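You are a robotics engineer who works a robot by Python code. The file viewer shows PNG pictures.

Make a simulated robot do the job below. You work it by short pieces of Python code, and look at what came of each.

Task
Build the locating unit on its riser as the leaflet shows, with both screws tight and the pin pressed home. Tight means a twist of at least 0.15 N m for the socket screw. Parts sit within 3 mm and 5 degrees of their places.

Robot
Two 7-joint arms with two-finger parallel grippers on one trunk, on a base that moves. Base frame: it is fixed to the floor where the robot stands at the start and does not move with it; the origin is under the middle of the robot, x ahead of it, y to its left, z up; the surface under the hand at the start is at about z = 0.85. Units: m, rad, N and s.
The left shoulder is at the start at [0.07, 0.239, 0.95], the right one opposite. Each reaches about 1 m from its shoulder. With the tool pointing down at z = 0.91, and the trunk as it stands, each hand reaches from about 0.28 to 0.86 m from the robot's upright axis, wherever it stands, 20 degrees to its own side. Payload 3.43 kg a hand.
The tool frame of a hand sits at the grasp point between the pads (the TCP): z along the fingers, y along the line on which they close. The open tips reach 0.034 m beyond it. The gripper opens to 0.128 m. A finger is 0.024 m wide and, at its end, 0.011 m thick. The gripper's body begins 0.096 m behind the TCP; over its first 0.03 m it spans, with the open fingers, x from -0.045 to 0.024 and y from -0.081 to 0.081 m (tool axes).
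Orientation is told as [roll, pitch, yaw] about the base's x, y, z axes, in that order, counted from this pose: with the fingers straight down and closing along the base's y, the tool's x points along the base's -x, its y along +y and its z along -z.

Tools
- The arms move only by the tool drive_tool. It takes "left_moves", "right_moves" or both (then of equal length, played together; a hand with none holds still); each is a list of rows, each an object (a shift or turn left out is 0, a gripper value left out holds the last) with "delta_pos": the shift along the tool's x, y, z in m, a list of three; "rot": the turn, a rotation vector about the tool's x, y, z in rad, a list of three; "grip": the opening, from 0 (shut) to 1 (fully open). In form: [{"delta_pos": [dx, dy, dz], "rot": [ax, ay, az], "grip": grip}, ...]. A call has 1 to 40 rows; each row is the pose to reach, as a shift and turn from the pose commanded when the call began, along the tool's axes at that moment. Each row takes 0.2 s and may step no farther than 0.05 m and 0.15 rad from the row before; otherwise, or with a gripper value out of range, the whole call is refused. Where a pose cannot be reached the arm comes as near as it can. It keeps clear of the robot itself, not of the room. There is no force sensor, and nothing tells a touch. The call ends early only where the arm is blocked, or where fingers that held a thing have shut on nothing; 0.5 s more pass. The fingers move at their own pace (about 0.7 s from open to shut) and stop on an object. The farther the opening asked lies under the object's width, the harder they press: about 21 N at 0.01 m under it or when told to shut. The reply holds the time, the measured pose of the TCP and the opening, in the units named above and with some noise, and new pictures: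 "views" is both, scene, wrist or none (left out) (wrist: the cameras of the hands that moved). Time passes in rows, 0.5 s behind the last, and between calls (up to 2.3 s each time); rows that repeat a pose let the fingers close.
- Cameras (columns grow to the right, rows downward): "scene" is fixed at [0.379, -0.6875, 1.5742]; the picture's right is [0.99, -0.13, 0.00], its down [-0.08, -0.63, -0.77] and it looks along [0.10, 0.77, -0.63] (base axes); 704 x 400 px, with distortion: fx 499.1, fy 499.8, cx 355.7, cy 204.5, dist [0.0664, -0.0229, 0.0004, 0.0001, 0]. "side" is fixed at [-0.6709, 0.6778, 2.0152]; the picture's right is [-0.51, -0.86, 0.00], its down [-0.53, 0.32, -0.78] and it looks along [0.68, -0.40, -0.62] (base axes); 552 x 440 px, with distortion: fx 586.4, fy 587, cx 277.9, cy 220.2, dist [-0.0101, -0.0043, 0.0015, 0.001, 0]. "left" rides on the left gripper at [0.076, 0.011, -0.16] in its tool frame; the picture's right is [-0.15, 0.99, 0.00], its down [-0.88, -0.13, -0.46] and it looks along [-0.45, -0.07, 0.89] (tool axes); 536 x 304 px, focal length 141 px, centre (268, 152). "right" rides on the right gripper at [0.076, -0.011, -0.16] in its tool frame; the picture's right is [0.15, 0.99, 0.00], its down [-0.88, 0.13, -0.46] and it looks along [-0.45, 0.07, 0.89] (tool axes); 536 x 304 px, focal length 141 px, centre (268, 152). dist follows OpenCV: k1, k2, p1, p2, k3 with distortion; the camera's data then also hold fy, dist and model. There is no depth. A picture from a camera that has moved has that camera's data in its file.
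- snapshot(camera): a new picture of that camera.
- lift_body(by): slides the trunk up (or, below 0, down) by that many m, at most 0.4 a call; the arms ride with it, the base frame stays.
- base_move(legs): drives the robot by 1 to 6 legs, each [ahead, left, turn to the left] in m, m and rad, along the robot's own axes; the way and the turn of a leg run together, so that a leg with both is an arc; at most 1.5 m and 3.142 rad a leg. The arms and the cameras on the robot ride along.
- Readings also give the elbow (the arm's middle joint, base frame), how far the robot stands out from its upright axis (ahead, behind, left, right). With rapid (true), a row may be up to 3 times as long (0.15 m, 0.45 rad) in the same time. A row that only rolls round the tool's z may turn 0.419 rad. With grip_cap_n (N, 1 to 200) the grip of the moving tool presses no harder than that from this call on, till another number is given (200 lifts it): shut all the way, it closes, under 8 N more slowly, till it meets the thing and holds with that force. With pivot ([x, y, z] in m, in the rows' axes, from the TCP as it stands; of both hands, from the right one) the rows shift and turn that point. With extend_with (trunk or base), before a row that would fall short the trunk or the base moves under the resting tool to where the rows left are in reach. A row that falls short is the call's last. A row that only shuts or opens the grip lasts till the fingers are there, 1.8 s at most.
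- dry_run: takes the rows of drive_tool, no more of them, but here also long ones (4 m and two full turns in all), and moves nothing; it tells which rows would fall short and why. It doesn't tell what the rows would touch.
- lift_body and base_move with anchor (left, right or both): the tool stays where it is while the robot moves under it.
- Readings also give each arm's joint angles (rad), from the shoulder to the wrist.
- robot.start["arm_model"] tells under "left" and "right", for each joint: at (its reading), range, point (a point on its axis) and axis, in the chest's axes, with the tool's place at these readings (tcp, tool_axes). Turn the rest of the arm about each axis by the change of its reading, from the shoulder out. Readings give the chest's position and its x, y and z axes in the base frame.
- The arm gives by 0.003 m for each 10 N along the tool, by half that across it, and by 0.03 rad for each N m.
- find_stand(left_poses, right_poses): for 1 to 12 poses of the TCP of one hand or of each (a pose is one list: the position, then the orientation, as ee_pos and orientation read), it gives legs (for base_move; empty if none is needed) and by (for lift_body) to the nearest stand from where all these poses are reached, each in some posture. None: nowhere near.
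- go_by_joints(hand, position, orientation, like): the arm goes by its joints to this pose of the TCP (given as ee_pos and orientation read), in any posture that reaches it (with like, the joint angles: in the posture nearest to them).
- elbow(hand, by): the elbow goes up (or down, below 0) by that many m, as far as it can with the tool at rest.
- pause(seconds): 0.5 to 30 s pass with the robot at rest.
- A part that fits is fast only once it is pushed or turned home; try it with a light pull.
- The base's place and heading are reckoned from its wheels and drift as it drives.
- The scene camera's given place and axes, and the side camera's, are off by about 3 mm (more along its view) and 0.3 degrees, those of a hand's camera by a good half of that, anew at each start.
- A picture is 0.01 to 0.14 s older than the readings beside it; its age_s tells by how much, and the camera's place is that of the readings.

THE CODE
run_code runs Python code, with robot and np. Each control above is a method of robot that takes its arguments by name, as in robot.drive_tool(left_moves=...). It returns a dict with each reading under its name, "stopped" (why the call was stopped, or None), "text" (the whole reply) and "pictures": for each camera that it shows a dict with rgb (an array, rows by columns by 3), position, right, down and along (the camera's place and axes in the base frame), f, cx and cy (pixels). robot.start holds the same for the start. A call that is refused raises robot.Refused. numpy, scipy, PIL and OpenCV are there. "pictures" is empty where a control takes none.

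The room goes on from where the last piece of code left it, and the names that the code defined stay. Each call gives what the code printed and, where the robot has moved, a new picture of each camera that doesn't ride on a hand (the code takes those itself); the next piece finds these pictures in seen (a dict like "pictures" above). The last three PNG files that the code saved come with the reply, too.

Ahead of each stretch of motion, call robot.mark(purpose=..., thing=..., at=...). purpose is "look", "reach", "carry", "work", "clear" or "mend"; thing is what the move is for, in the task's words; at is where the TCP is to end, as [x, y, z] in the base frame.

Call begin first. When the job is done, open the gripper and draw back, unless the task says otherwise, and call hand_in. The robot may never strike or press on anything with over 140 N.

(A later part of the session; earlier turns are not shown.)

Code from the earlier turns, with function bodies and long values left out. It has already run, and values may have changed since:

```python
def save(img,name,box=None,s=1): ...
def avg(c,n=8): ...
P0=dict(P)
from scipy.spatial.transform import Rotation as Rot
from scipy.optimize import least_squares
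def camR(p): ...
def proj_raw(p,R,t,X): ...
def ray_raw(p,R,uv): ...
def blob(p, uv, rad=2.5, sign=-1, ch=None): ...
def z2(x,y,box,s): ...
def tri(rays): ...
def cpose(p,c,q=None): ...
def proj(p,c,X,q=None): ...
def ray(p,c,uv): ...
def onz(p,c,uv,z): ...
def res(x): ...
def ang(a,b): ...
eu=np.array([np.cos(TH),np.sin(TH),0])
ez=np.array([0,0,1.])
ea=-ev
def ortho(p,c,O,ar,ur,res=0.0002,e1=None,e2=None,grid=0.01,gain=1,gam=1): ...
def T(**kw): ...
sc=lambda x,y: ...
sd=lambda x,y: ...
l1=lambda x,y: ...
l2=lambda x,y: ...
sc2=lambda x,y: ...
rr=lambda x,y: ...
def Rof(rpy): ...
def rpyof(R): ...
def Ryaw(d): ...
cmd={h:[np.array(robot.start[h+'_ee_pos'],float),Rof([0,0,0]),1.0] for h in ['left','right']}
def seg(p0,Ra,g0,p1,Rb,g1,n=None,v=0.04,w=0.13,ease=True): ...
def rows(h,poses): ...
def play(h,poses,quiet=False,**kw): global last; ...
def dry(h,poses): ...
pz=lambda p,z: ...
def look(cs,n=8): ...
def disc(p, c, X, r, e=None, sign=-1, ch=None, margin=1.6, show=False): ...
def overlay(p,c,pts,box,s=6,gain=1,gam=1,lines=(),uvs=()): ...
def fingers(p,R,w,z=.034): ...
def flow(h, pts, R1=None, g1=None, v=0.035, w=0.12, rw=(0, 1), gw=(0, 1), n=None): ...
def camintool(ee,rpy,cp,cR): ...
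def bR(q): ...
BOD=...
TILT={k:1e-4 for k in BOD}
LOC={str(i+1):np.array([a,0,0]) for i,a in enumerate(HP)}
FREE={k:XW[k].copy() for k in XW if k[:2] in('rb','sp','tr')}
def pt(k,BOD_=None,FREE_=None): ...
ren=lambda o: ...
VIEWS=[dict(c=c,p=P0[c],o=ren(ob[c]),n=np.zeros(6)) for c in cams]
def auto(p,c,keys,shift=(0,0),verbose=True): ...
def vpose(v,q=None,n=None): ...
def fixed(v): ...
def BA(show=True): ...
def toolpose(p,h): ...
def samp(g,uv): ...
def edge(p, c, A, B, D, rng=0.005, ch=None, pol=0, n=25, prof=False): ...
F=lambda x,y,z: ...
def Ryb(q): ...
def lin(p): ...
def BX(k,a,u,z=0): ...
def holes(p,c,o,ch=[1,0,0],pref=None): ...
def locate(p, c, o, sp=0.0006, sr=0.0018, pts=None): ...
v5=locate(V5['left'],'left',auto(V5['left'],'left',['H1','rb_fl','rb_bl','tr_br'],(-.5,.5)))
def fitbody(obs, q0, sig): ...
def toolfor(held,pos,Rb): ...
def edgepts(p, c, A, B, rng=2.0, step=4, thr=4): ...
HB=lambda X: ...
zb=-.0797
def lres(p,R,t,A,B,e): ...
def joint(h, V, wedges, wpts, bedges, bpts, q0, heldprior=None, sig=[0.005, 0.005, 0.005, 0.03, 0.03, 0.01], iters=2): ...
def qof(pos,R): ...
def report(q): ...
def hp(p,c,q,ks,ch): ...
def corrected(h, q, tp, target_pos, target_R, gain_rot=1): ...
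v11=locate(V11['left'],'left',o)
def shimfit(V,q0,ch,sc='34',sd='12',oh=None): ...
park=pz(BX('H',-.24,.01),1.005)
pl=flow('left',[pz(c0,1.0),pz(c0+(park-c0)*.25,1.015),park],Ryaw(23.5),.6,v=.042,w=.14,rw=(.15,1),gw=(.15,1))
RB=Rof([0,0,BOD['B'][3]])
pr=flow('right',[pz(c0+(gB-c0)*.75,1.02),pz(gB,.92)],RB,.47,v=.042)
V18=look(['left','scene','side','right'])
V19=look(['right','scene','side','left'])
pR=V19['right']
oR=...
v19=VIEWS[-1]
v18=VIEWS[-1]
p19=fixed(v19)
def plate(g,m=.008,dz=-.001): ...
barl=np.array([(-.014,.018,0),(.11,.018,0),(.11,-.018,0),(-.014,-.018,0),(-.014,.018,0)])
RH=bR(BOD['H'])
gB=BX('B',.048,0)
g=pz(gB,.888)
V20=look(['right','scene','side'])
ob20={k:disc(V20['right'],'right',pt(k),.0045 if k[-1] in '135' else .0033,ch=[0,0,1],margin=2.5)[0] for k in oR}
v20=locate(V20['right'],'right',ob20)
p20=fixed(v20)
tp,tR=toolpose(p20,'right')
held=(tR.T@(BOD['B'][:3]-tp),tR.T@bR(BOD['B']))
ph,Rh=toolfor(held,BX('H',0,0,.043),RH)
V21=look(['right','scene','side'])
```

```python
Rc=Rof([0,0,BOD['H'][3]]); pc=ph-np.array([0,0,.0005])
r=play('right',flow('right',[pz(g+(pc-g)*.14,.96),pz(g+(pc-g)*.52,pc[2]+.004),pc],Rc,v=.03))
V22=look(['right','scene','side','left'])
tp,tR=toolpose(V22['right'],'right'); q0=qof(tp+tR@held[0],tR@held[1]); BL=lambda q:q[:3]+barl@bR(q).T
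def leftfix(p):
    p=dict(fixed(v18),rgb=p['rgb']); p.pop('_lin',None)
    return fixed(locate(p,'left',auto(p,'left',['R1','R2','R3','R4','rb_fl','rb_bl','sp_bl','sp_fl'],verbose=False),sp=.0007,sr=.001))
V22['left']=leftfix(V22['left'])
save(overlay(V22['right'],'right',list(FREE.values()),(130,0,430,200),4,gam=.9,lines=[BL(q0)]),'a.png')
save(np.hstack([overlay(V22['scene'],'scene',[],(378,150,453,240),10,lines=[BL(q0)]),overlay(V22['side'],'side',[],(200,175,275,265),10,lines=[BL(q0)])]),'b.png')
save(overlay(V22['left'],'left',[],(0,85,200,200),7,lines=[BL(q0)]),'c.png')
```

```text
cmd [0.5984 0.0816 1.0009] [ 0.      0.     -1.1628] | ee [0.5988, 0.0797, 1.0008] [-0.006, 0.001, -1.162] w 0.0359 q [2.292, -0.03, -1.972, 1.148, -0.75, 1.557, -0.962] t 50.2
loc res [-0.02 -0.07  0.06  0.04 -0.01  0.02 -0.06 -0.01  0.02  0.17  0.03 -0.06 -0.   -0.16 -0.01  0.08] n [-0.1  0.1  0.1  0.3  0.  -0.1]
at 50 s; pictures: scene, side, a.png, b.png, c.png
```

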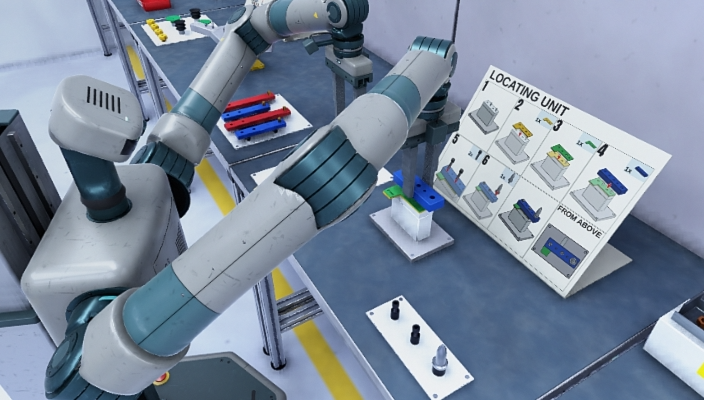

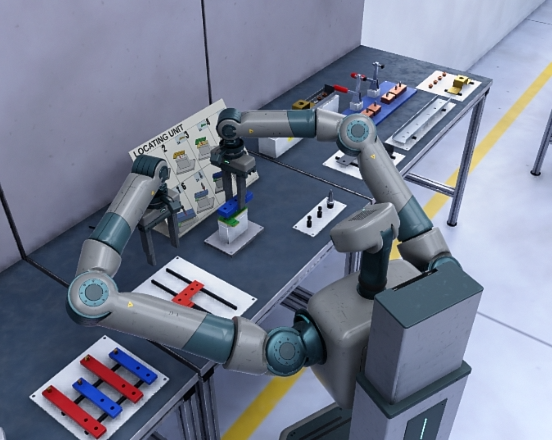

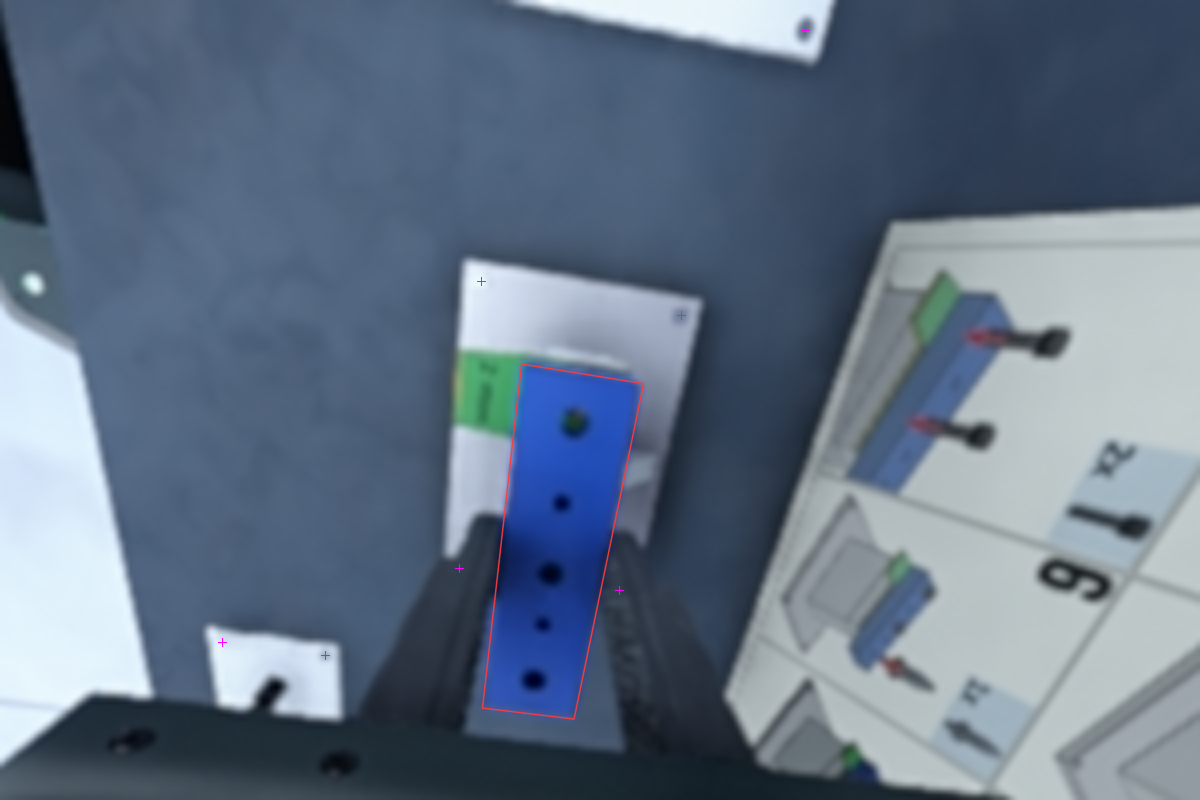

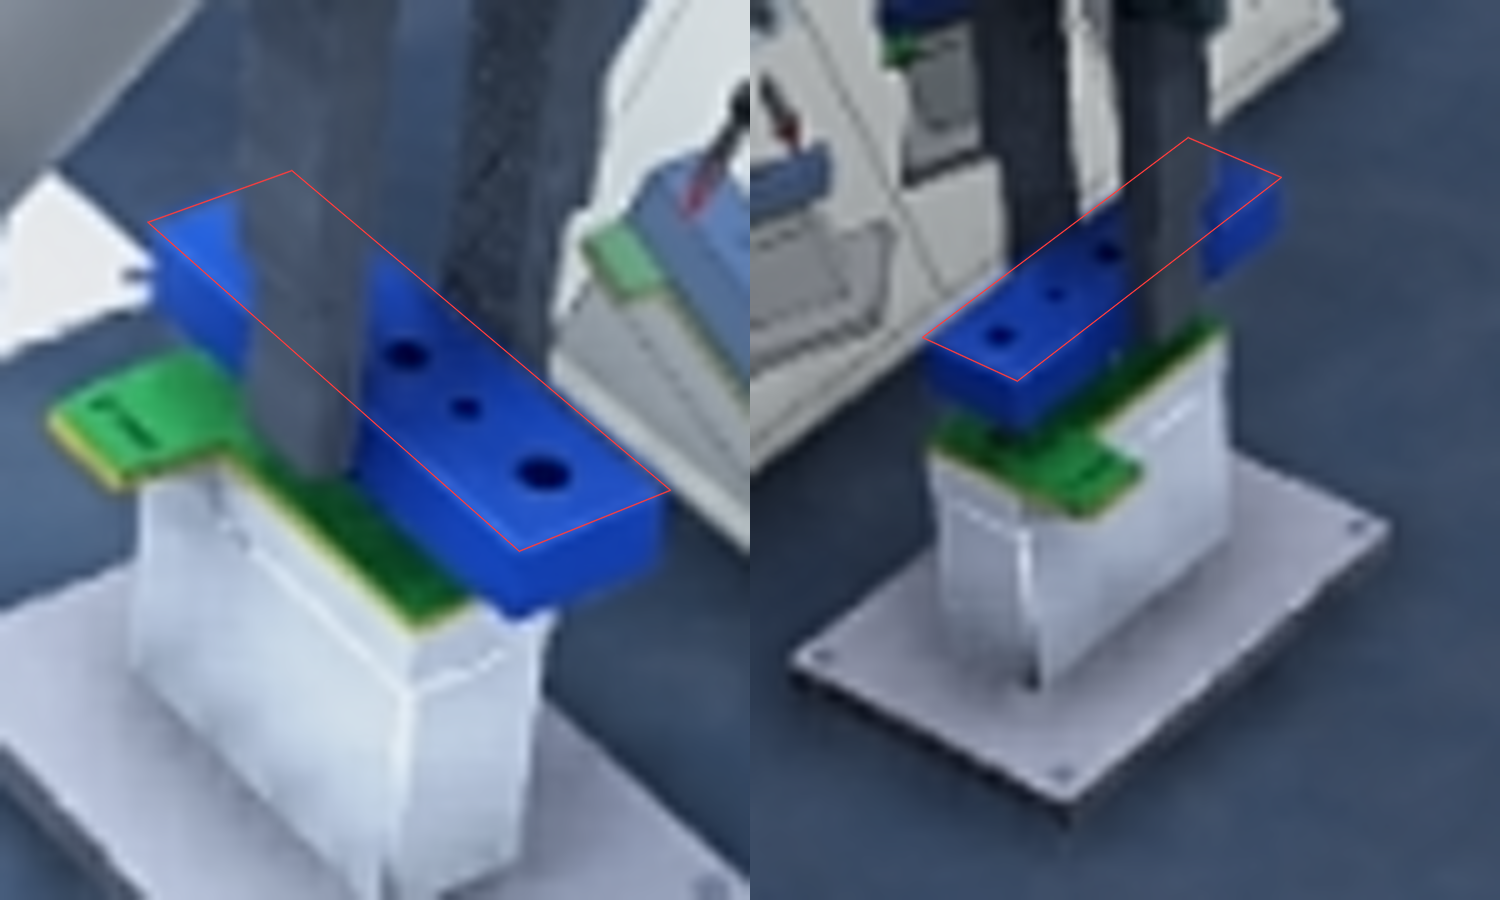

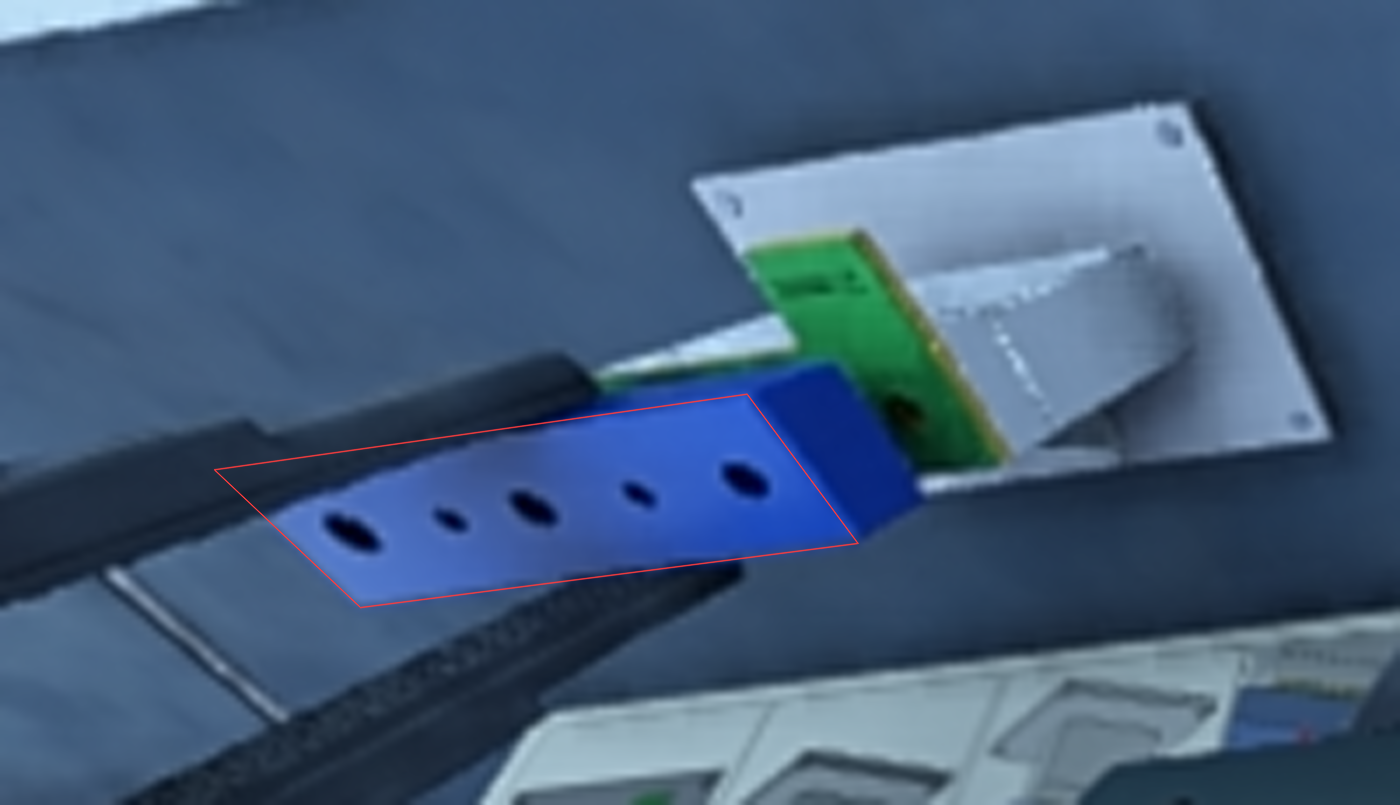

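```python
p18=fixed(v18)
for A,B in [((-.01,.018),(.08,.018)),((.082,-.016),(.082,.016)),((-.014,-.04),(-.014,.016)),((.016,-.04),(.016,-.022))]:
    e=edgepts(p18,'left',BX('H',*A,.005),BX('H',*B,.005),step=10,rng=1); X=HB(np.array([onz(p18,'left',u,BOD['H'][2]+.005) for u in e])); print(np.round(X[:,:2].T*1000,1))
WR=[(BX('H',-.04,.0551,zb),BX('H',.02,.0554,zb)),(BX('H',.03,-.0544,zb),BX('H',.09,-.0542,zb)),(BX('H',-.044,-.05,zb),BX('H',-.0443,.05,zb))]
def hpb(p,c,q,ks,m=1.6): return [(LOC[k],disc(p,c,q[:3]+bR(q)@LOC[k],{'2':.0033,'4':.0033,'5':.005}.get(k,.0045),ch=[0,0,1],margin=m)[0]) for k in ks]
def barfit(V,q0,prior=True,sc='345',sd='123',lf='12345'):
    bp={'scene':hpb(V['scene'],'scene',q0,sc),'side':hpb(V['side'],'side',q0,sd),'left':hpb(V['left'],'left',q0,lf)}
    if prior: bp['right']=[(LOC[k[-1]],u) for k,u in ob20.items()]
    wp=[(FREE[k],disc(V['right'],'right',FREE[k],.0035,margin=2)[0]) for k in ('tr_br',) if 4<proj(V['right'],'right',FREE[k])[0,1]]
    v,q,tp,tR=joint('right',V,WR,wp,{},bp,q0,held if prior else None); report(q); return v,q,tp,tR
v,q,tp,tR=barfit(V22,q0,False)
v,q,tp,tR=barfit(V22,q0)
```

```text
[[-0.9 16.9 34.7 52.7 70.9]
 [18.6 18.7 18.5 18.3 18.2]]
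[[82.7 82.6]
 [-8.1  7.9]]
[[-12.3 -13.1 -13.  -12.8]
 [-33.1 -20.1  -6.1   8.7]]
[[ 15.2]
 [-31.4]]
res [0.1, 0.07, 0.09, 0.22, 0.09, 0.21, 0.07, 0.08, 7.23, 3.6, 0.04, 0.05, 0.09, 0.1, 0.02]
n [-1.  -0.2 -0.6  0.1  1.  -0.9] tool-cmd [ 0.03 -0.48 -0.85] [-0.7  7.4  0.8]
hole2 off [ 0.96 -0.71 42.65] hole4 off [ 0.96 -0.66 42.76] dyaw,pitch,roll [ 0.06 -0.14 -0.29]
res [0.05, 0.15, 0.15, 0.68, 0.15, 0.18, 0.08, 0.1, 7.23, 3.64, 0.04, 0.05, 0.13, 0.04, 0.12, 0.1, 0.16, 0.09, 0.41, 0.22]
n [ 1.5 -1.3  0.6 -0.3  0.1  0.2] tool-cmd [-0.18 -0.95  0.1 ] [1.8 6.3 1.9]
hole2 off [ 0.83 -0.73 42.74] hole4 off [ 0.83 -0.64 42.78] dyaw,pitch,roll [ 0.12 -0.06 -0.22]
at 50 s; pictures: none, as the robot has not moved
```

```python
p1,R1=corrected('right',q,tp,BX('H',0.0001,0,.031),RH,.6)
r=play('right',[(p1+[0,0,dz],R1,0) for dz in (.009,.006,.003,0)])
def lookall(n=8):
    V=look(['right','scene','side','left'],n); V['left']=leftfix(V['left']); return V
V23=lookall()
tp,tR=toolpose(V23['right'],'right'); q0=qof(pz(BX('H',0,0),(tp+tR@held[0])[2]),RH)
v,q,tp,tR=barfit(V23,q0,sd='1')
save(np.hstack([overlay(V23['scene'],'scene',[],(378,150,453,240),8,lines=[BL(q)]),overlay(V23['left'],'left',[],(40,90,160,180),8,lines=[BL(q)])]),'b.png')
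```

```text
cmd [0.5987 0.0825 0.9892] [ 0.0023  0.0007 -1.164 ] | ee [0.6003, 0.0822, 0.9893] [-0.006, 0.001, -1.162] w 0.0359 q [2.279, -0.028, -1.976, 1.171, -0.761, 1.534, -0.949] t 51.6
loc res [ 0.03  0.01 -0.    0.01 -0.03  0.01 -0.08  0.01 -0.01  0.08  0.19 -0.07  0.04 -0.1  -0.06  0.05] n [-0.3  0.5  0.2  0.4  0.2 -0.2]
res [0.1, 0.2, 0.16, 0.44, 0.4, 0.23, 0.11, 0.18, 0.03, 0.09, 0.12, 0.06, 0.12, 0.09, 0.13, 0.08, 0.47, 0.22]
n [ 0.6 -2.6  0.2 -1.  -1.4  0.6] tool-cmd [-0.12 -0.34 -0.53] [-0.7  8.3  1.5]
hole2 off [-0.54  0.21 30.92] hole4 off [-0.54  0.29 30.82] dyaw,pitch,roll [ 0.11  0.13 -0.16]
at 52 s; pictures: scene, side, b.png
```

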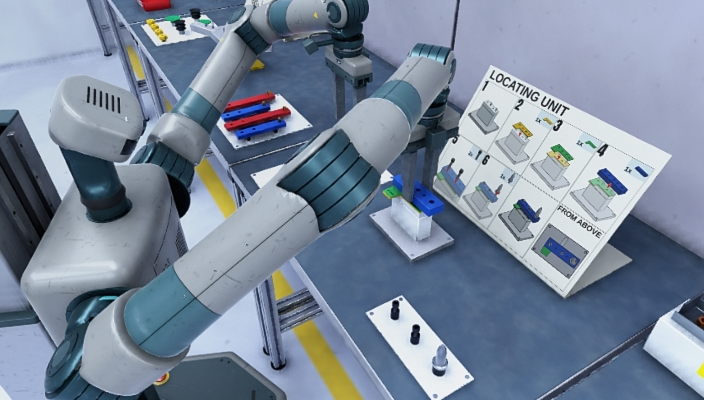

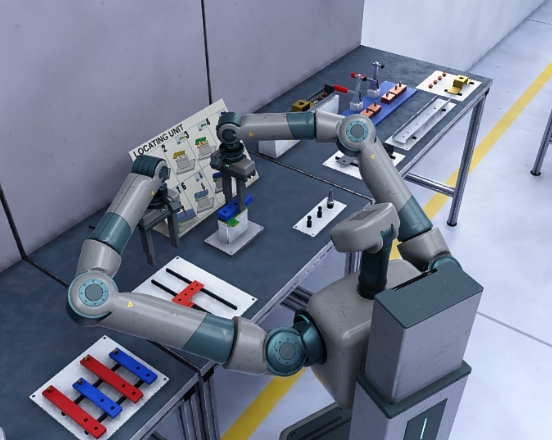

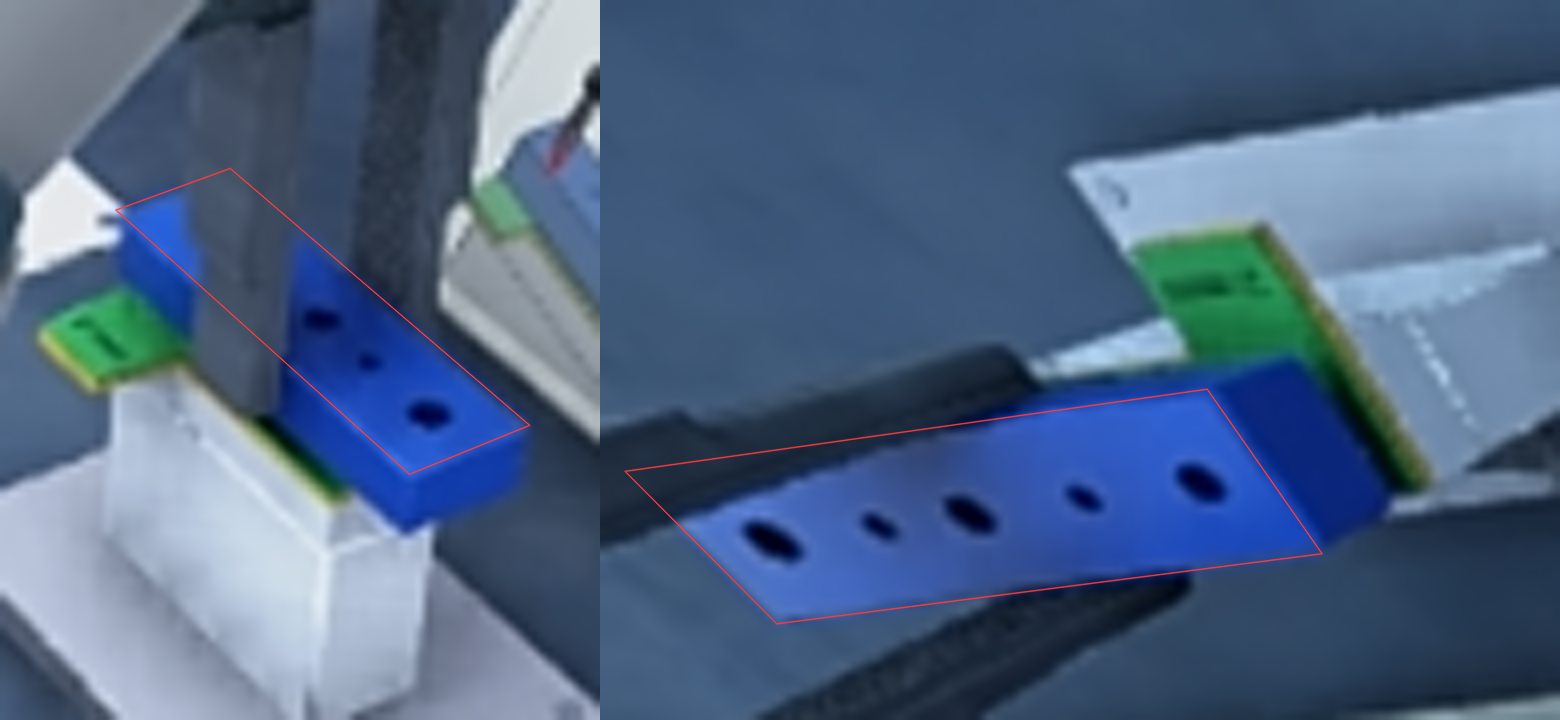

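```python
p2=p1+.0004*ea-.0001*eu
robot.mark(purpose='work',thing='blue bar',at=(p2-[0,0,.006]).tolist())
r=play('right',[(p2+[0,0,dz],R1,0) for dz in (-.002,-.0045,-.007,-.010)])
V24=lookall()
tp,tR=toolpose(V24['right'],'right'); q0=qof(pz(BX('H',0,0),(tp+tR@held[0])[2]),RH)
v,q,tp,tR=barfit(V24,q0,sd='1')
save(np.hstack([overlay(V24['scene'],'scene',[],(378,150,453,240),8),overlay(V24['left'],'left',[],(40,90,160,180),8)]),'b.png')
```

```text
cmd [0.5988 0.0821 0.9792] [ 0.0023  0.0007 -1.164 ] | ee [0.5992, 0.0815, 0.9837] [-0.001, 0.004, -1.16] w 0.0359 q [2.274, -0.023, -1.977, 1.189, -0.77, 1.517, -0.942] t 52.6
loc res [-0.   -0.09 -0.04  0.01  0.02  0.04 -0.01  0.02  0.02  0.08  0.03  0.    0.07 -0.05 -0.06 -0.01] n [-0.4  0.4 -0.1 -0.   0.1  0.2]
res [0.11, 0.2, 0.11, 0.3, 0.38, 0.03, 0.14, 0.08, 0.06, 0.11, 0.02, 0.05, 0.11, 0.14, 0.11, 0.4, 0.19]
n [ 1.5 -1.6 -0.1  0.5 -0.7  0.7] tool-cmd [-0.11 -0.21  4.26] [2.4 3.5 2.3]
hole2 off [-0.18  0.33 25.37] hole4 off [-0.18  0.41 25.24] dyaw,pitch,roll [0.1  0.16 0.08]
at 53 s; pictures: scene, side, b.png
```

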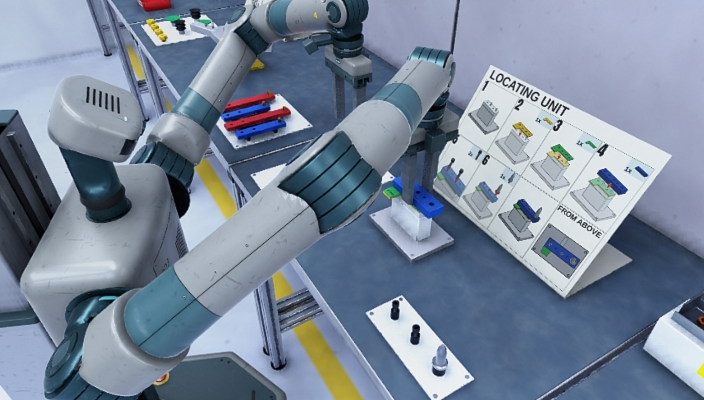

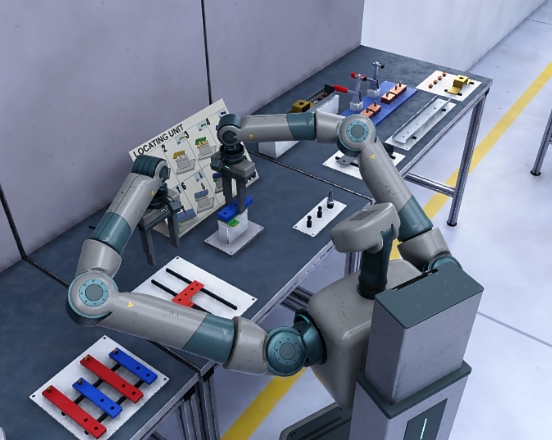

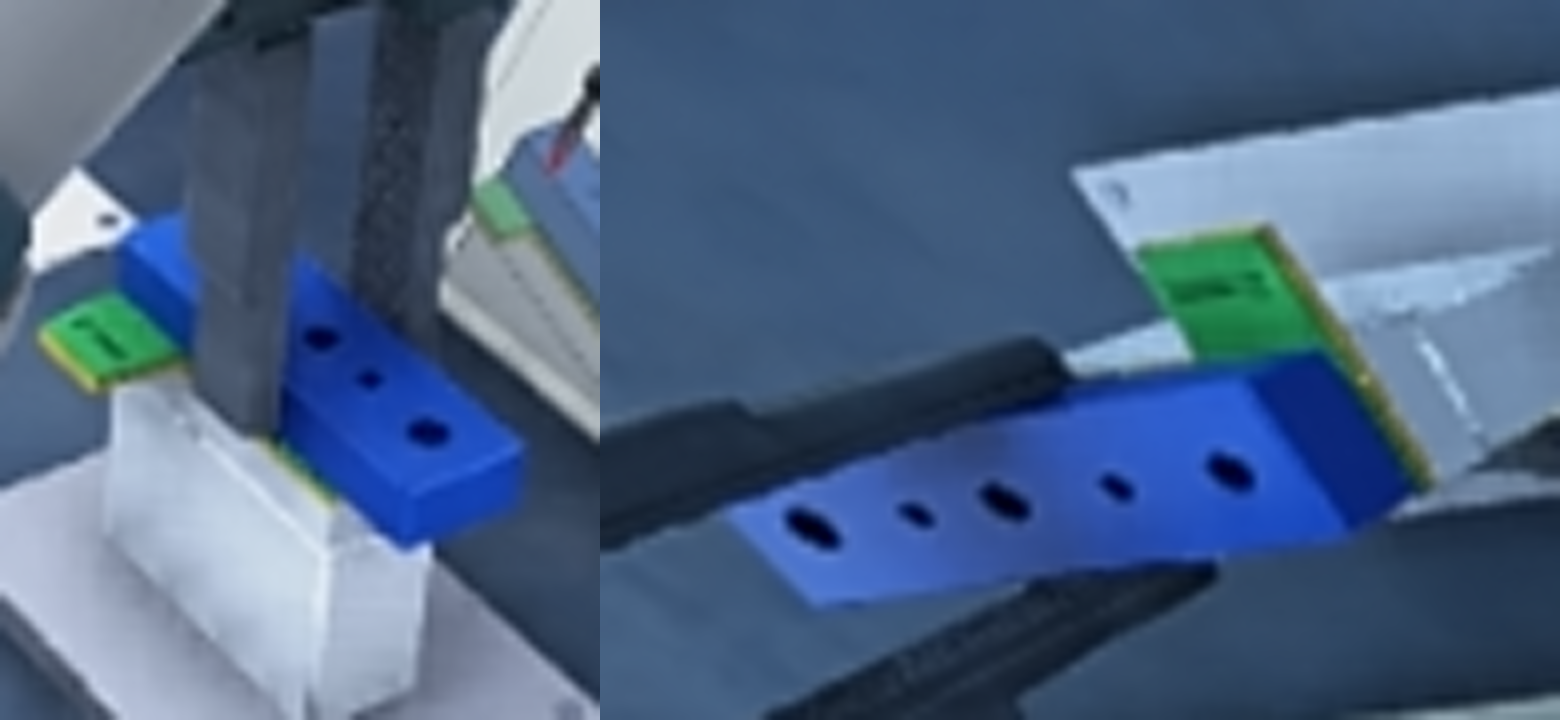

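```python
BOD['Bs']=q.copy(); BOD['Bs'][4:]=0; BOD['Bs'][2]=BOD['H'][2]+.0252; TILT['Bs']=1e-4
r19=lambda x,y:z2(x,y,(95,0),6)
S0=V24['scene']; p0l=fixed(VIEWS[2])
def T2(*a):
    X,e=tri([ray(p,c,u) for p,c,u in a]); print(X,np.round(np.array(e)*1000,2)); return X
S1=T2((p19,'right',r19(156,126)),(S0,'scene',sc(229,662)),(P0['side'],'side',sd(1198,285)))
S2=T2((p19,'right',r19(311,518)),(S0,'scene',sc(331,782)),(P0['side'],'side',sd(1249,236)))
PN=T2((p19,'right',r19(345,879)),(S0,'scene',sc(465,876)),(p0l,'left',l2(119,603)))
def prof(p,c,X,ar=(-.016,.016),zr=(-.05,.012),res=.0001,gam=.55,grid=.005):
    t=cpose(p,c)[1]; e1=np.cross(X-t,ez); e1/=np.linalg.norm(e1)
    return ortho(p,c,X,ar,zr,res=res,e1=e1,e2=ez,grid=grid,gam=gam)
save(np.hstack([prof(p19,'right',S1),prof(S0,'scene',S1),prof(p19,'right',S2),prof(S0,'scene',S2),prof(V24['left'],'left',S1)]),'a.png')
save(np.hstack([prof(p,c,PN,(-.02,.02),(-.085,.012),gam=1) for p,c in [(p19,'right'),(S0,'scene'),(p0l,'left'),(V24['side'],'side')]]),'b.png')
```

```text
[ 0.5166 -0.1311  0.8911] [0.12 0.66 0.61]
[ 0.5407 -0.1856  0.8922] [0.19 0.2  0.23]
[ 0.5666 -0.2462  0.9212] [0.09 0.34 0.39]
at 53 s; pictures: a.png, b.png
```

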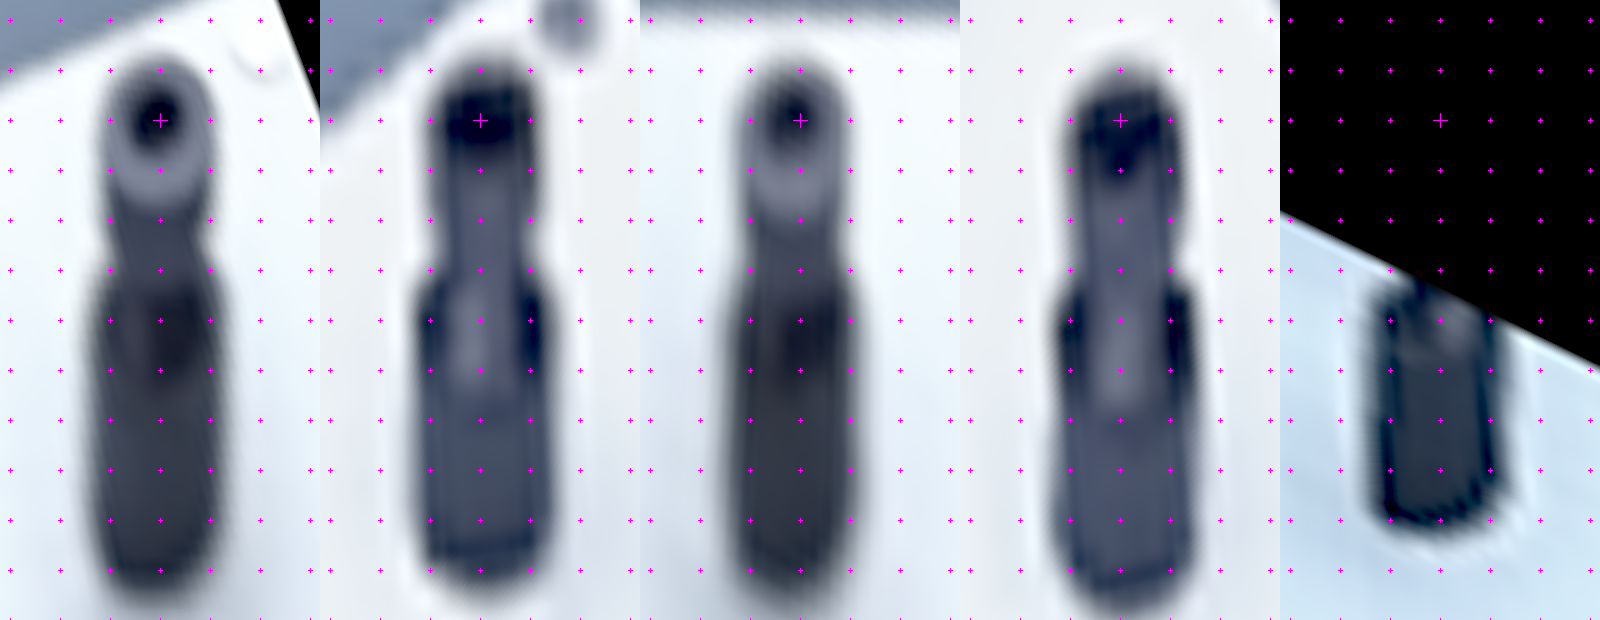

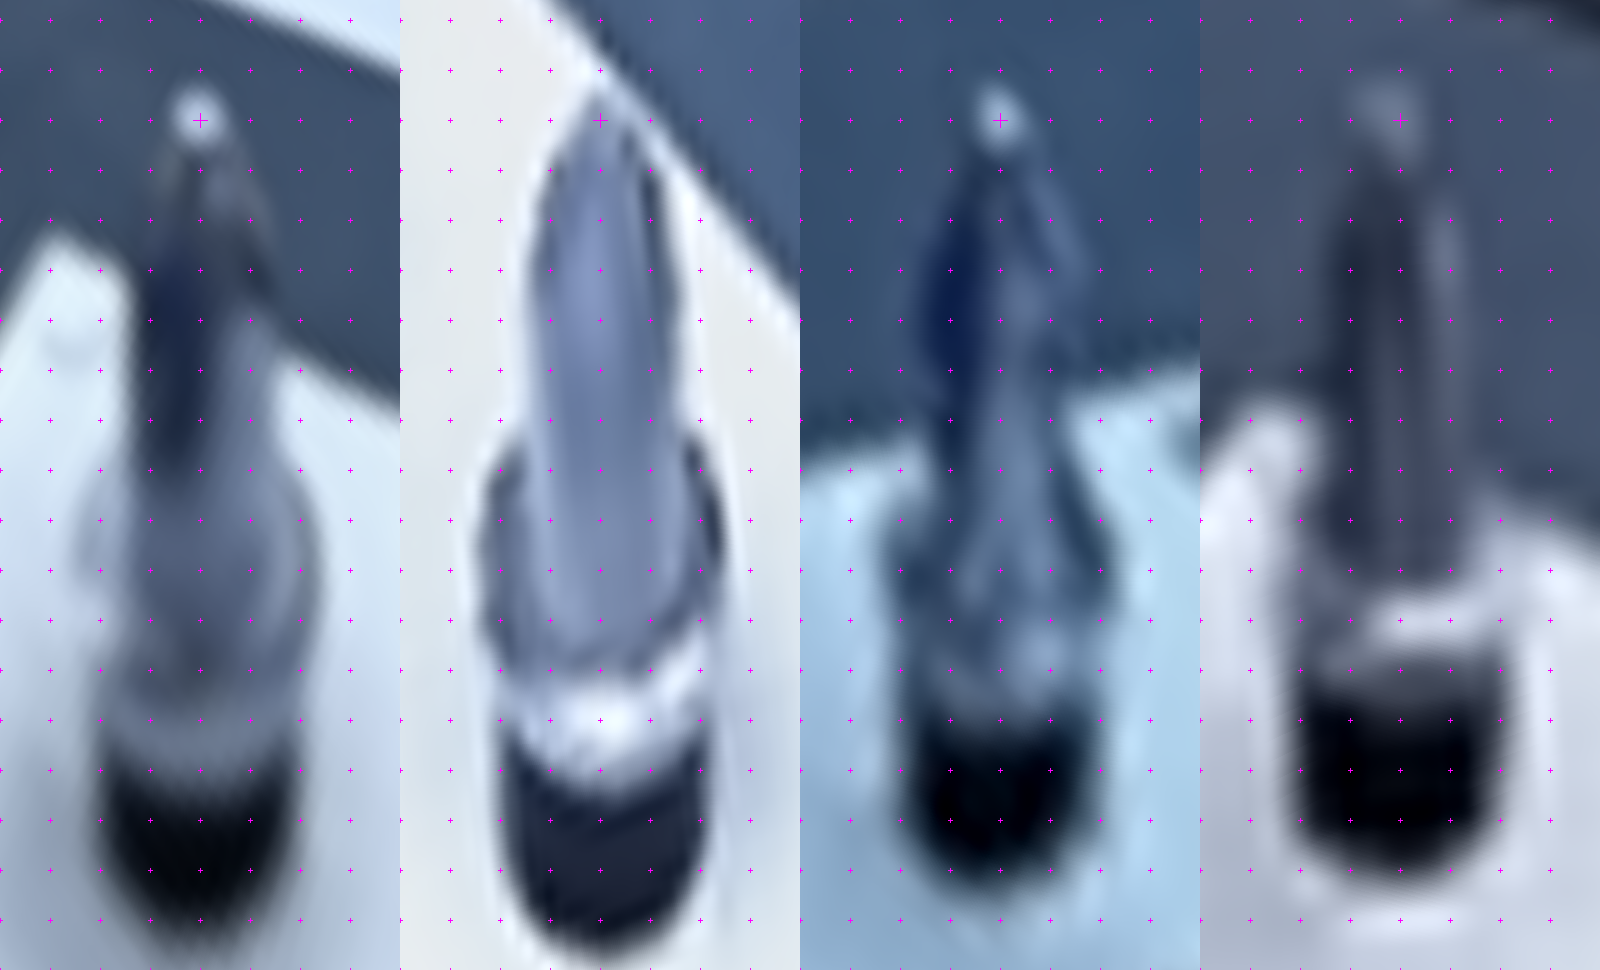

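```python
S1=np.array([.5166,-.1311,.8912]); S2=np.array([.5406,-.1858,.8912])
c0=cmd['right'][0]+[0,0,.004]; Rn=cmd['right'][1]
robot.mark(purpose='clear',thing='blue bar',at=c0.tolist())
r=play('right',[(c0,Rn,.25),(c0,Rn,.42)],quiet=True)
RS=Ryaw(23.5)
path=flow('right',[pz(c0,1.008),pz(c0+(S1-c0)*.3,1.018),pz(c0+(S1-c0)*.85,.975),pz(S1,.932)],RS,.22,v=.04,w=.14,rw=(.14,1),gw=(.3,.9))
dry('right',path); print(len(path))
robot.mark(purpose='reach',thing='first socket screw',at=pz(S1,.915).tolist())
r=play('right',path); print(r['text'])
V25=lookall()
tp,tR=toolpose(V25['right'],'right'); print((tp-cmd['right'][0])*1000)
save(overlay(V25['right'],'right',[S1,S2,PN]+list(FREE.values()),(130,40,480,220),4,gam=.8,lines=[plate('sp')]),'a.png')
save(overlay(V25['scene'],'scene',[S1,S2],(360,260,460,390),8,gam=.8,lines=fingers(tp,tR,r['right_grip_width'])),'b.png')
```

```text
every row is in reach
18
cmd [ 0.5166 -0.1311  0.932 ] [0.     0.     0.4102] | ee [0.5156, -0.1327, 0.934] [-0.001, 0.002, 0.411] w 0.0287 q [2.155, 0.576, -1.735, 1.888, -1.061, 1.58, -2.278] t 57.1
clock: 57.1
left_ee_pos: [0.4928, 0.3496, 1.0041]
left_orientation: [-0.007, -0.004, 0.413]
left_grip_width: 0.0767
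left_joint angles: [2.3, 0.984, -1.733, 1.834, -1.063, 1.883, -1.829]
left_elbow: [0.2707, 0.5782, 1.1221]
right_ee_pos: [0.5156, -0.1327, 0.934]
right_orientation: [-0.001, 0.002, 0.411]
right_grip_width: 0.0287
right_joint angles: [2.155, 0.576, -1.735, 1.888, -1.061, 1.58, -2.278]
right_elbow: [0.3853, -0.4443, 1.1502]
right joints allow a turn about the tool's z of: [5.76, -0.873]
trunk travel left (down, up): [-0.43, 0.51]
robot x, y, heading: [-0.0029, -0.0002, 0.001]
stands out: [0.565, 0.299, 0.657, 0.517]
chest position: [0.002, 0.001, 0.9493]
chest axes: [[1.0, 0.0, -0.0036], [0.0, 1.0, -0.0008], [0.0036, 0.0008, 1.0]]
loc res [-0.   -0.08 -0.   -0.01 -0.04  0.06 -0.01  0.01  0.04  0.11  0.03  0.01  0.06 -0.08 -0.06  0.  ] n [-0.3  0.3 -0.1  0.1 -0.   0.1]
[ 0.0019 -1.5608  1.3923]
at 57 s; pictures: scene, side, a.png, b.png
```

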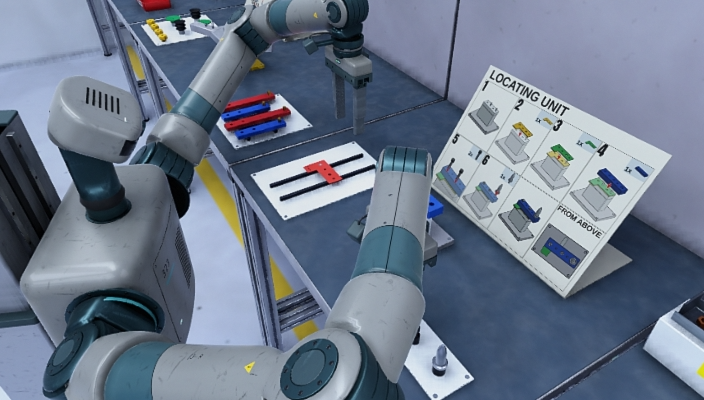

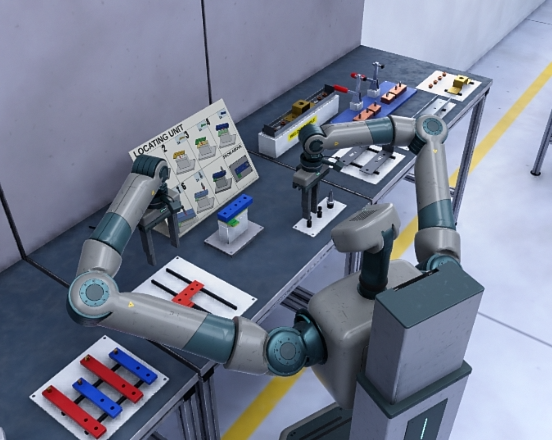

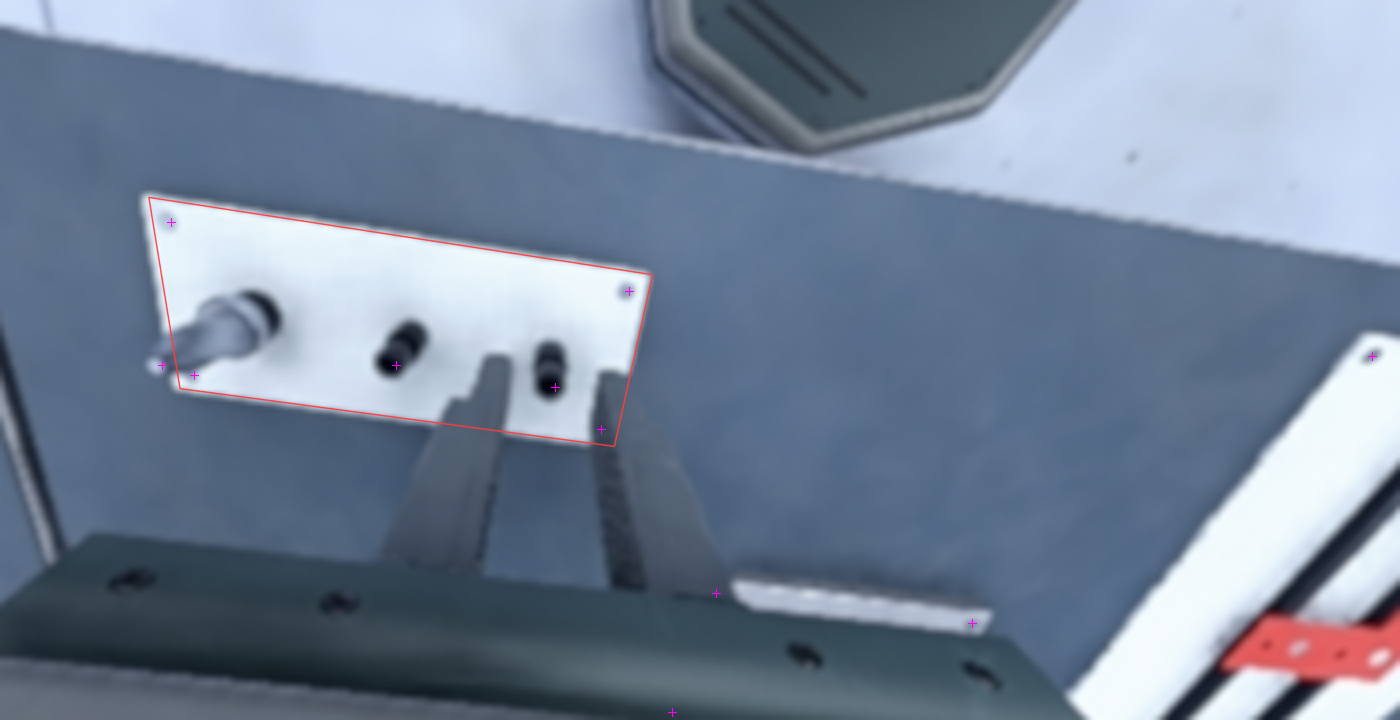

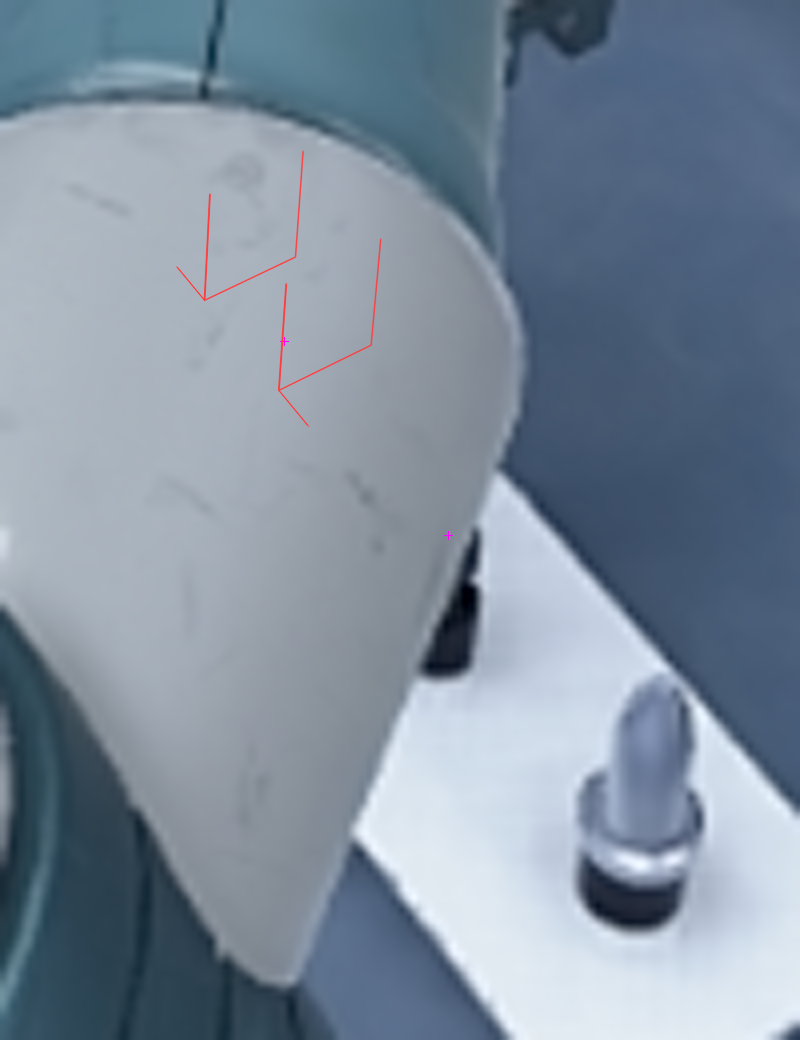

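```python
def arcfit(p,c,X,r,far=True,span=100,rng=1.5,it=3,fitr=True):
    # centre of a horizontal circle from the half of its rim that faces away from (or toward) the camera
    X=X.copy(); t=cpose(p,c)[1]; az=np.arctan2(*(X-t)[[1,0]])+(0 if far else np.pi)
    for _ in range(it):
        E=[]
        for a in az+np.radians(np.linspace(-span,span,15)):
            n=np.array([np.cos(a),np.sin(a),0]); tt=np.cross(ez,n)*.0004
            E+=[onz(p,c,u,X[2]) for u in edgepts(p,c,X+r*n-tt,X+r*n+tt,rng=rng,thr=1)]
        E=np.array(E)
        s=least_squares(lambda q:np.r_[(np.linalg.norm(E[:,:2]-q[:2],axis=1)-q[2])/.00015,(q[2]-r)/(.001 if fitr else 1e-5)],np.r_[X[:2],r],loss='cauchy',x_scale=.001); X[:2]=s.x[:2]
    return X,s.x[2]
pR=V25['right']
o={k:disc(pR,'right',FREE[k],.0035,e=z2(*e,(130,40),4),margin=2)[0] for k,e in dict(sp_fl=(626,290),sp_fr=(168,219),tr_fr=(1372,355)).items()}
o['PN']=blob(pR,z2(156,365,(130,40),4),2.2,sign=1)
v25=locate(pR,'right',o,pts={'PN':PN}); p25=fixed(v25)
for k,S in (('S1',S1),('S2',S2)):
    X,rr_=arcfit(p25,'right',S,.0065,span=85); print(k,(X-S)*1000,rr_); o[k]=proj(p25,'right',X)[0]
    X,rr_=arcfit(p19,'right',S,.0065,span=85); print(k,(X-S)*1000,rr_); v19['o'][k]=proj(p19,'right',X)[0]
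    X,rr_=arcfit(P0['scene'],'scene',S,.0065,span=85,rng=.8); print(k,(X-S)*1000,rr_); VIEWS[0]['o'][k]=proj(P0['scene'],'scene',X)[0]
    X,rr_=arcfit(p0l,'left',S,.0065,span=85,rng=.8); print(k,(X-S)*1000,rr_); VIEWS[2]['o'][k]=proj(p0l,'left',X)[0]
    FREE[k]=S.copy()
FREE['PN']=PN.copy(); v19['o']['PN']=blob(p19,r19(345,879),2.8,sign=1); VIEWS[2]['o']['PN']=blob(p0l,l2(119,603),1.8,sign=1)
VIEWS.append(v25)
VIEWS.append(dict(c='side',p=V25['side'],o=auto(V25['side'],'side',['Bs%d'%i for i in range(1,6)]),n=np.zeros(6)))
pl_=dict(v18['p'],rgb=V25['left']['rgb']); pl_.pop('_lin',None)
VIEWS.append(dict(c='left',p=pl_,o=auto(V25['left'],'left',['Bs%d'%i for i in range(1,6)]+['R1','R2','R3','R4','rb_fl','rb_bl','sp_bl','sp_fl']),n=v18['n'].copy()))
VIEWS.append(dict(c='scene',p=V24['scene'],o=auto(V24['scene'],'scene',['Bs4','Bs5']),n=np.zeros(6)))
BA()
print({k:FREE[k] for k in ('S1','S2','PN')})
p25=fixed(v25); tp,tR=toolpose(p25,'right'); print('tool-cmd',(tp-cmd['right'][0])*1000,rpyof(tR),'screw in tool',tR.T@(FREE['S1']-tp))
w=last['right_grip_width']; F=lambda x,y,z:tp+tR@np.array([x,y,z]); X_,Y_,Z_=tR.T; pl2=lin(p25)
print('-y inner',edge(pl2,'right',F(.012,-w/2,.03),F(.012,-w/2,-.005),Y_,.003),'-y outer',edge(pl2,'right',F(.012,-w/2-.011,.03),F(.012,-w/2-.011,.01),Y_,.003),'+y inner',edge(pl2,'right',F(.008,w/2,.034),F(-.01,w/2,.034),Y_,.003),'tip x',edge(pl2,'right',F(.012,-w/2-.004,.034),F(.012,-w/2-.007,.034),X_,.003))
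save(overlay(p25,'right',[FREE['S1'],F(0,0,.034)],(215,105,305,165),14,gam=.6,lines=fingers(tp,tR,w)),'a.png')
```

```text
loc res [ 0.05 -0.08 -0.19  0.2  -0.01  0.05  0.13 -0.12] n [ 0.8  0.1 -0.2 -0.4  1.3 -0.9]
S1 [ 0.2831 -0.5037  0.    ] 0.006301853595830265
S1 [ 0.3516 -0.1742  0.    ] 0.006208651220470963
S1 [ 0.5127 -0.3312  0.    ] 0.0061949369309432945
S1 [ 0.4259 -0.1782  0.    ] 0.006015244614004432
S2 [ 0.0765 -0.7212  0.    ] 0.0061781400540822
S2 [ 0.6235 -0.4038  0.    ] 0.006420786321470598
S2 [ 0.3236 -0.5584  0.    ] 0.0062891282753073305
S2 [ 0.4086 -1.0195  0.    ] 0.0062254865698191325
Bs1 [0.12 0.09] 8.7; Bs2 [0.25 0.01] 4.7; Bs3 [ 0.15 -0.  ] 5.8; Bs4 [-0.02 -0.06] 5.7; Bs5 [0.14 0.04] 9.0; 
Bs1 [-0.11  0.01] 7.8; Bs2 [-0.16 -0.03] 5.8; Bs3 [-0.22 -0.01] 7.8; Bs4 [-0.06  0.05] 5.4; Bs5 [-0.14 -0.08] 8.7; R1 [0.   0.08] 7.8; R2 [0.   0.01] 4.8; R3 [ 0.04 -0.06] 8.4; R4 [ 0.01 -0.01] 5.3; rb_fl [-0.04 -0.11] 7.8; rb_bl [-0.03 -0.01] 7.6; sp_bl [-0.06  0.08] 7.5; sp_fl [ 0.06 -0.  ] 7.6; 
Bs4 [-0.06 -0.37] 4.8; Bs5 [0.01 0.04] 9.8; 
scene rms 0.10 {'Y3': [-0.4, -0.1]} []
side rms 0.13 {'rb_bl': [0.4, -0.2], 'sp_fl': [-0.1, 0.4]} []
left rms 0.09 {} [-0.1 -0.4  2.  -0.2  0.2 -0.2]
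right rms 0.11 {} [-0.2  0.4 -0.2 -0.4 -0.3  0.2]
left rms 0.07 {} [-0.7  0.4  0.5 -0.2 -0.7  0.2]
left rms 0.05 {} [-0.6  0.9  1.4 -1.1 -0.2 -0. ]
left rms 0.07 {} [ 1.2 -1.7 -0.8  0.7  0.5 -0.2]
scene rms 0.07 {} []
side rms 0.11 {} []
side rms 0.07 {} []
left rms 0.05 {} [ 0.4 -0.8 -1.6  0.4 -0.   0.5]
side rms 0.06 {} []
right rms 0.05 {} [-0.8  0.5  0.5 -0.2 -0.3  0. ]
left rms 0.05 {} [ 1.   0.3  0.1  0.6 -0.  -0. ]
left rms 0.06 {} [ 1.3  0.3 -0.6 -0.1  0.6 -0. ]
left rms 0.03 {} [-0.4  0.1  0.6  0.2 -0.5  0.1]
scene rms 0.06 {} []
right rms 0.05 {} [ 0.5 -0.1  0.1 -0.1  0.7 -0.4]
side rms 0.08 {} []
left rms 0.05 {} [ 0.6 -0.4  0.1  0.3  0.  -0.1]
scene rms 0.18 {} []
scene [ 0.0007 -0.0035  0.0018 -0.001  -0.0012 -0.0024]
side [-0.0012 -0.0027  0.0003 -0.0013  0.0014 -0.0016]
left [-0.0047  0.002  -0.0023 -0.0008  0.0015  0.0002]
right [-0.0008 -0.0004 -0.0011  0.0004 -0.0002  0.0031]
G [0.5155 0.3877 0.8652] [-66.3331  -0.    ]
R [0.4182 0.349  0.8642] [-66.4093  -0.0001]
Y [0.3206 0.3269 0.866 ] [-66.6162   0.0001]
B [ 0.6923 -0.1514  0.8694] [-77.6416  -0.0001]
H [0.5794 0.1258 0.9391] [-66.5829   0.    ]
Yb [0.4706 0.2182 0.8556] [-67.1312   2.158 ]
Bs [0.5794 0.126  0.9645] [-66.4588  -0.0001]
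{'rb_fl': np.float64(0.8611), 'sp_fl': np.float64(0.8533), 'tr_fl': np.float64(0.8534)}
{'S1': array([ 0.5173, -0.1315,  0.8911]), 'S2': array([ 0.5413, -0.1866,  0.8909]), 'PN': array([ 0.5671, -0.2463,  0.9216])}
tool-cmd [-0.1193 -0.7442  1.0607] [-0.0022  0.0021  0.4083] screw in tool [-0.0009  0.0001  0.042 ]
-y inner 0.0007435953854014951 -y outer 0.00041333613309814805 +y inner 0.0013477886928656 tip x 8.106396322806649e-05
at 57 s; pictures: a.png
```

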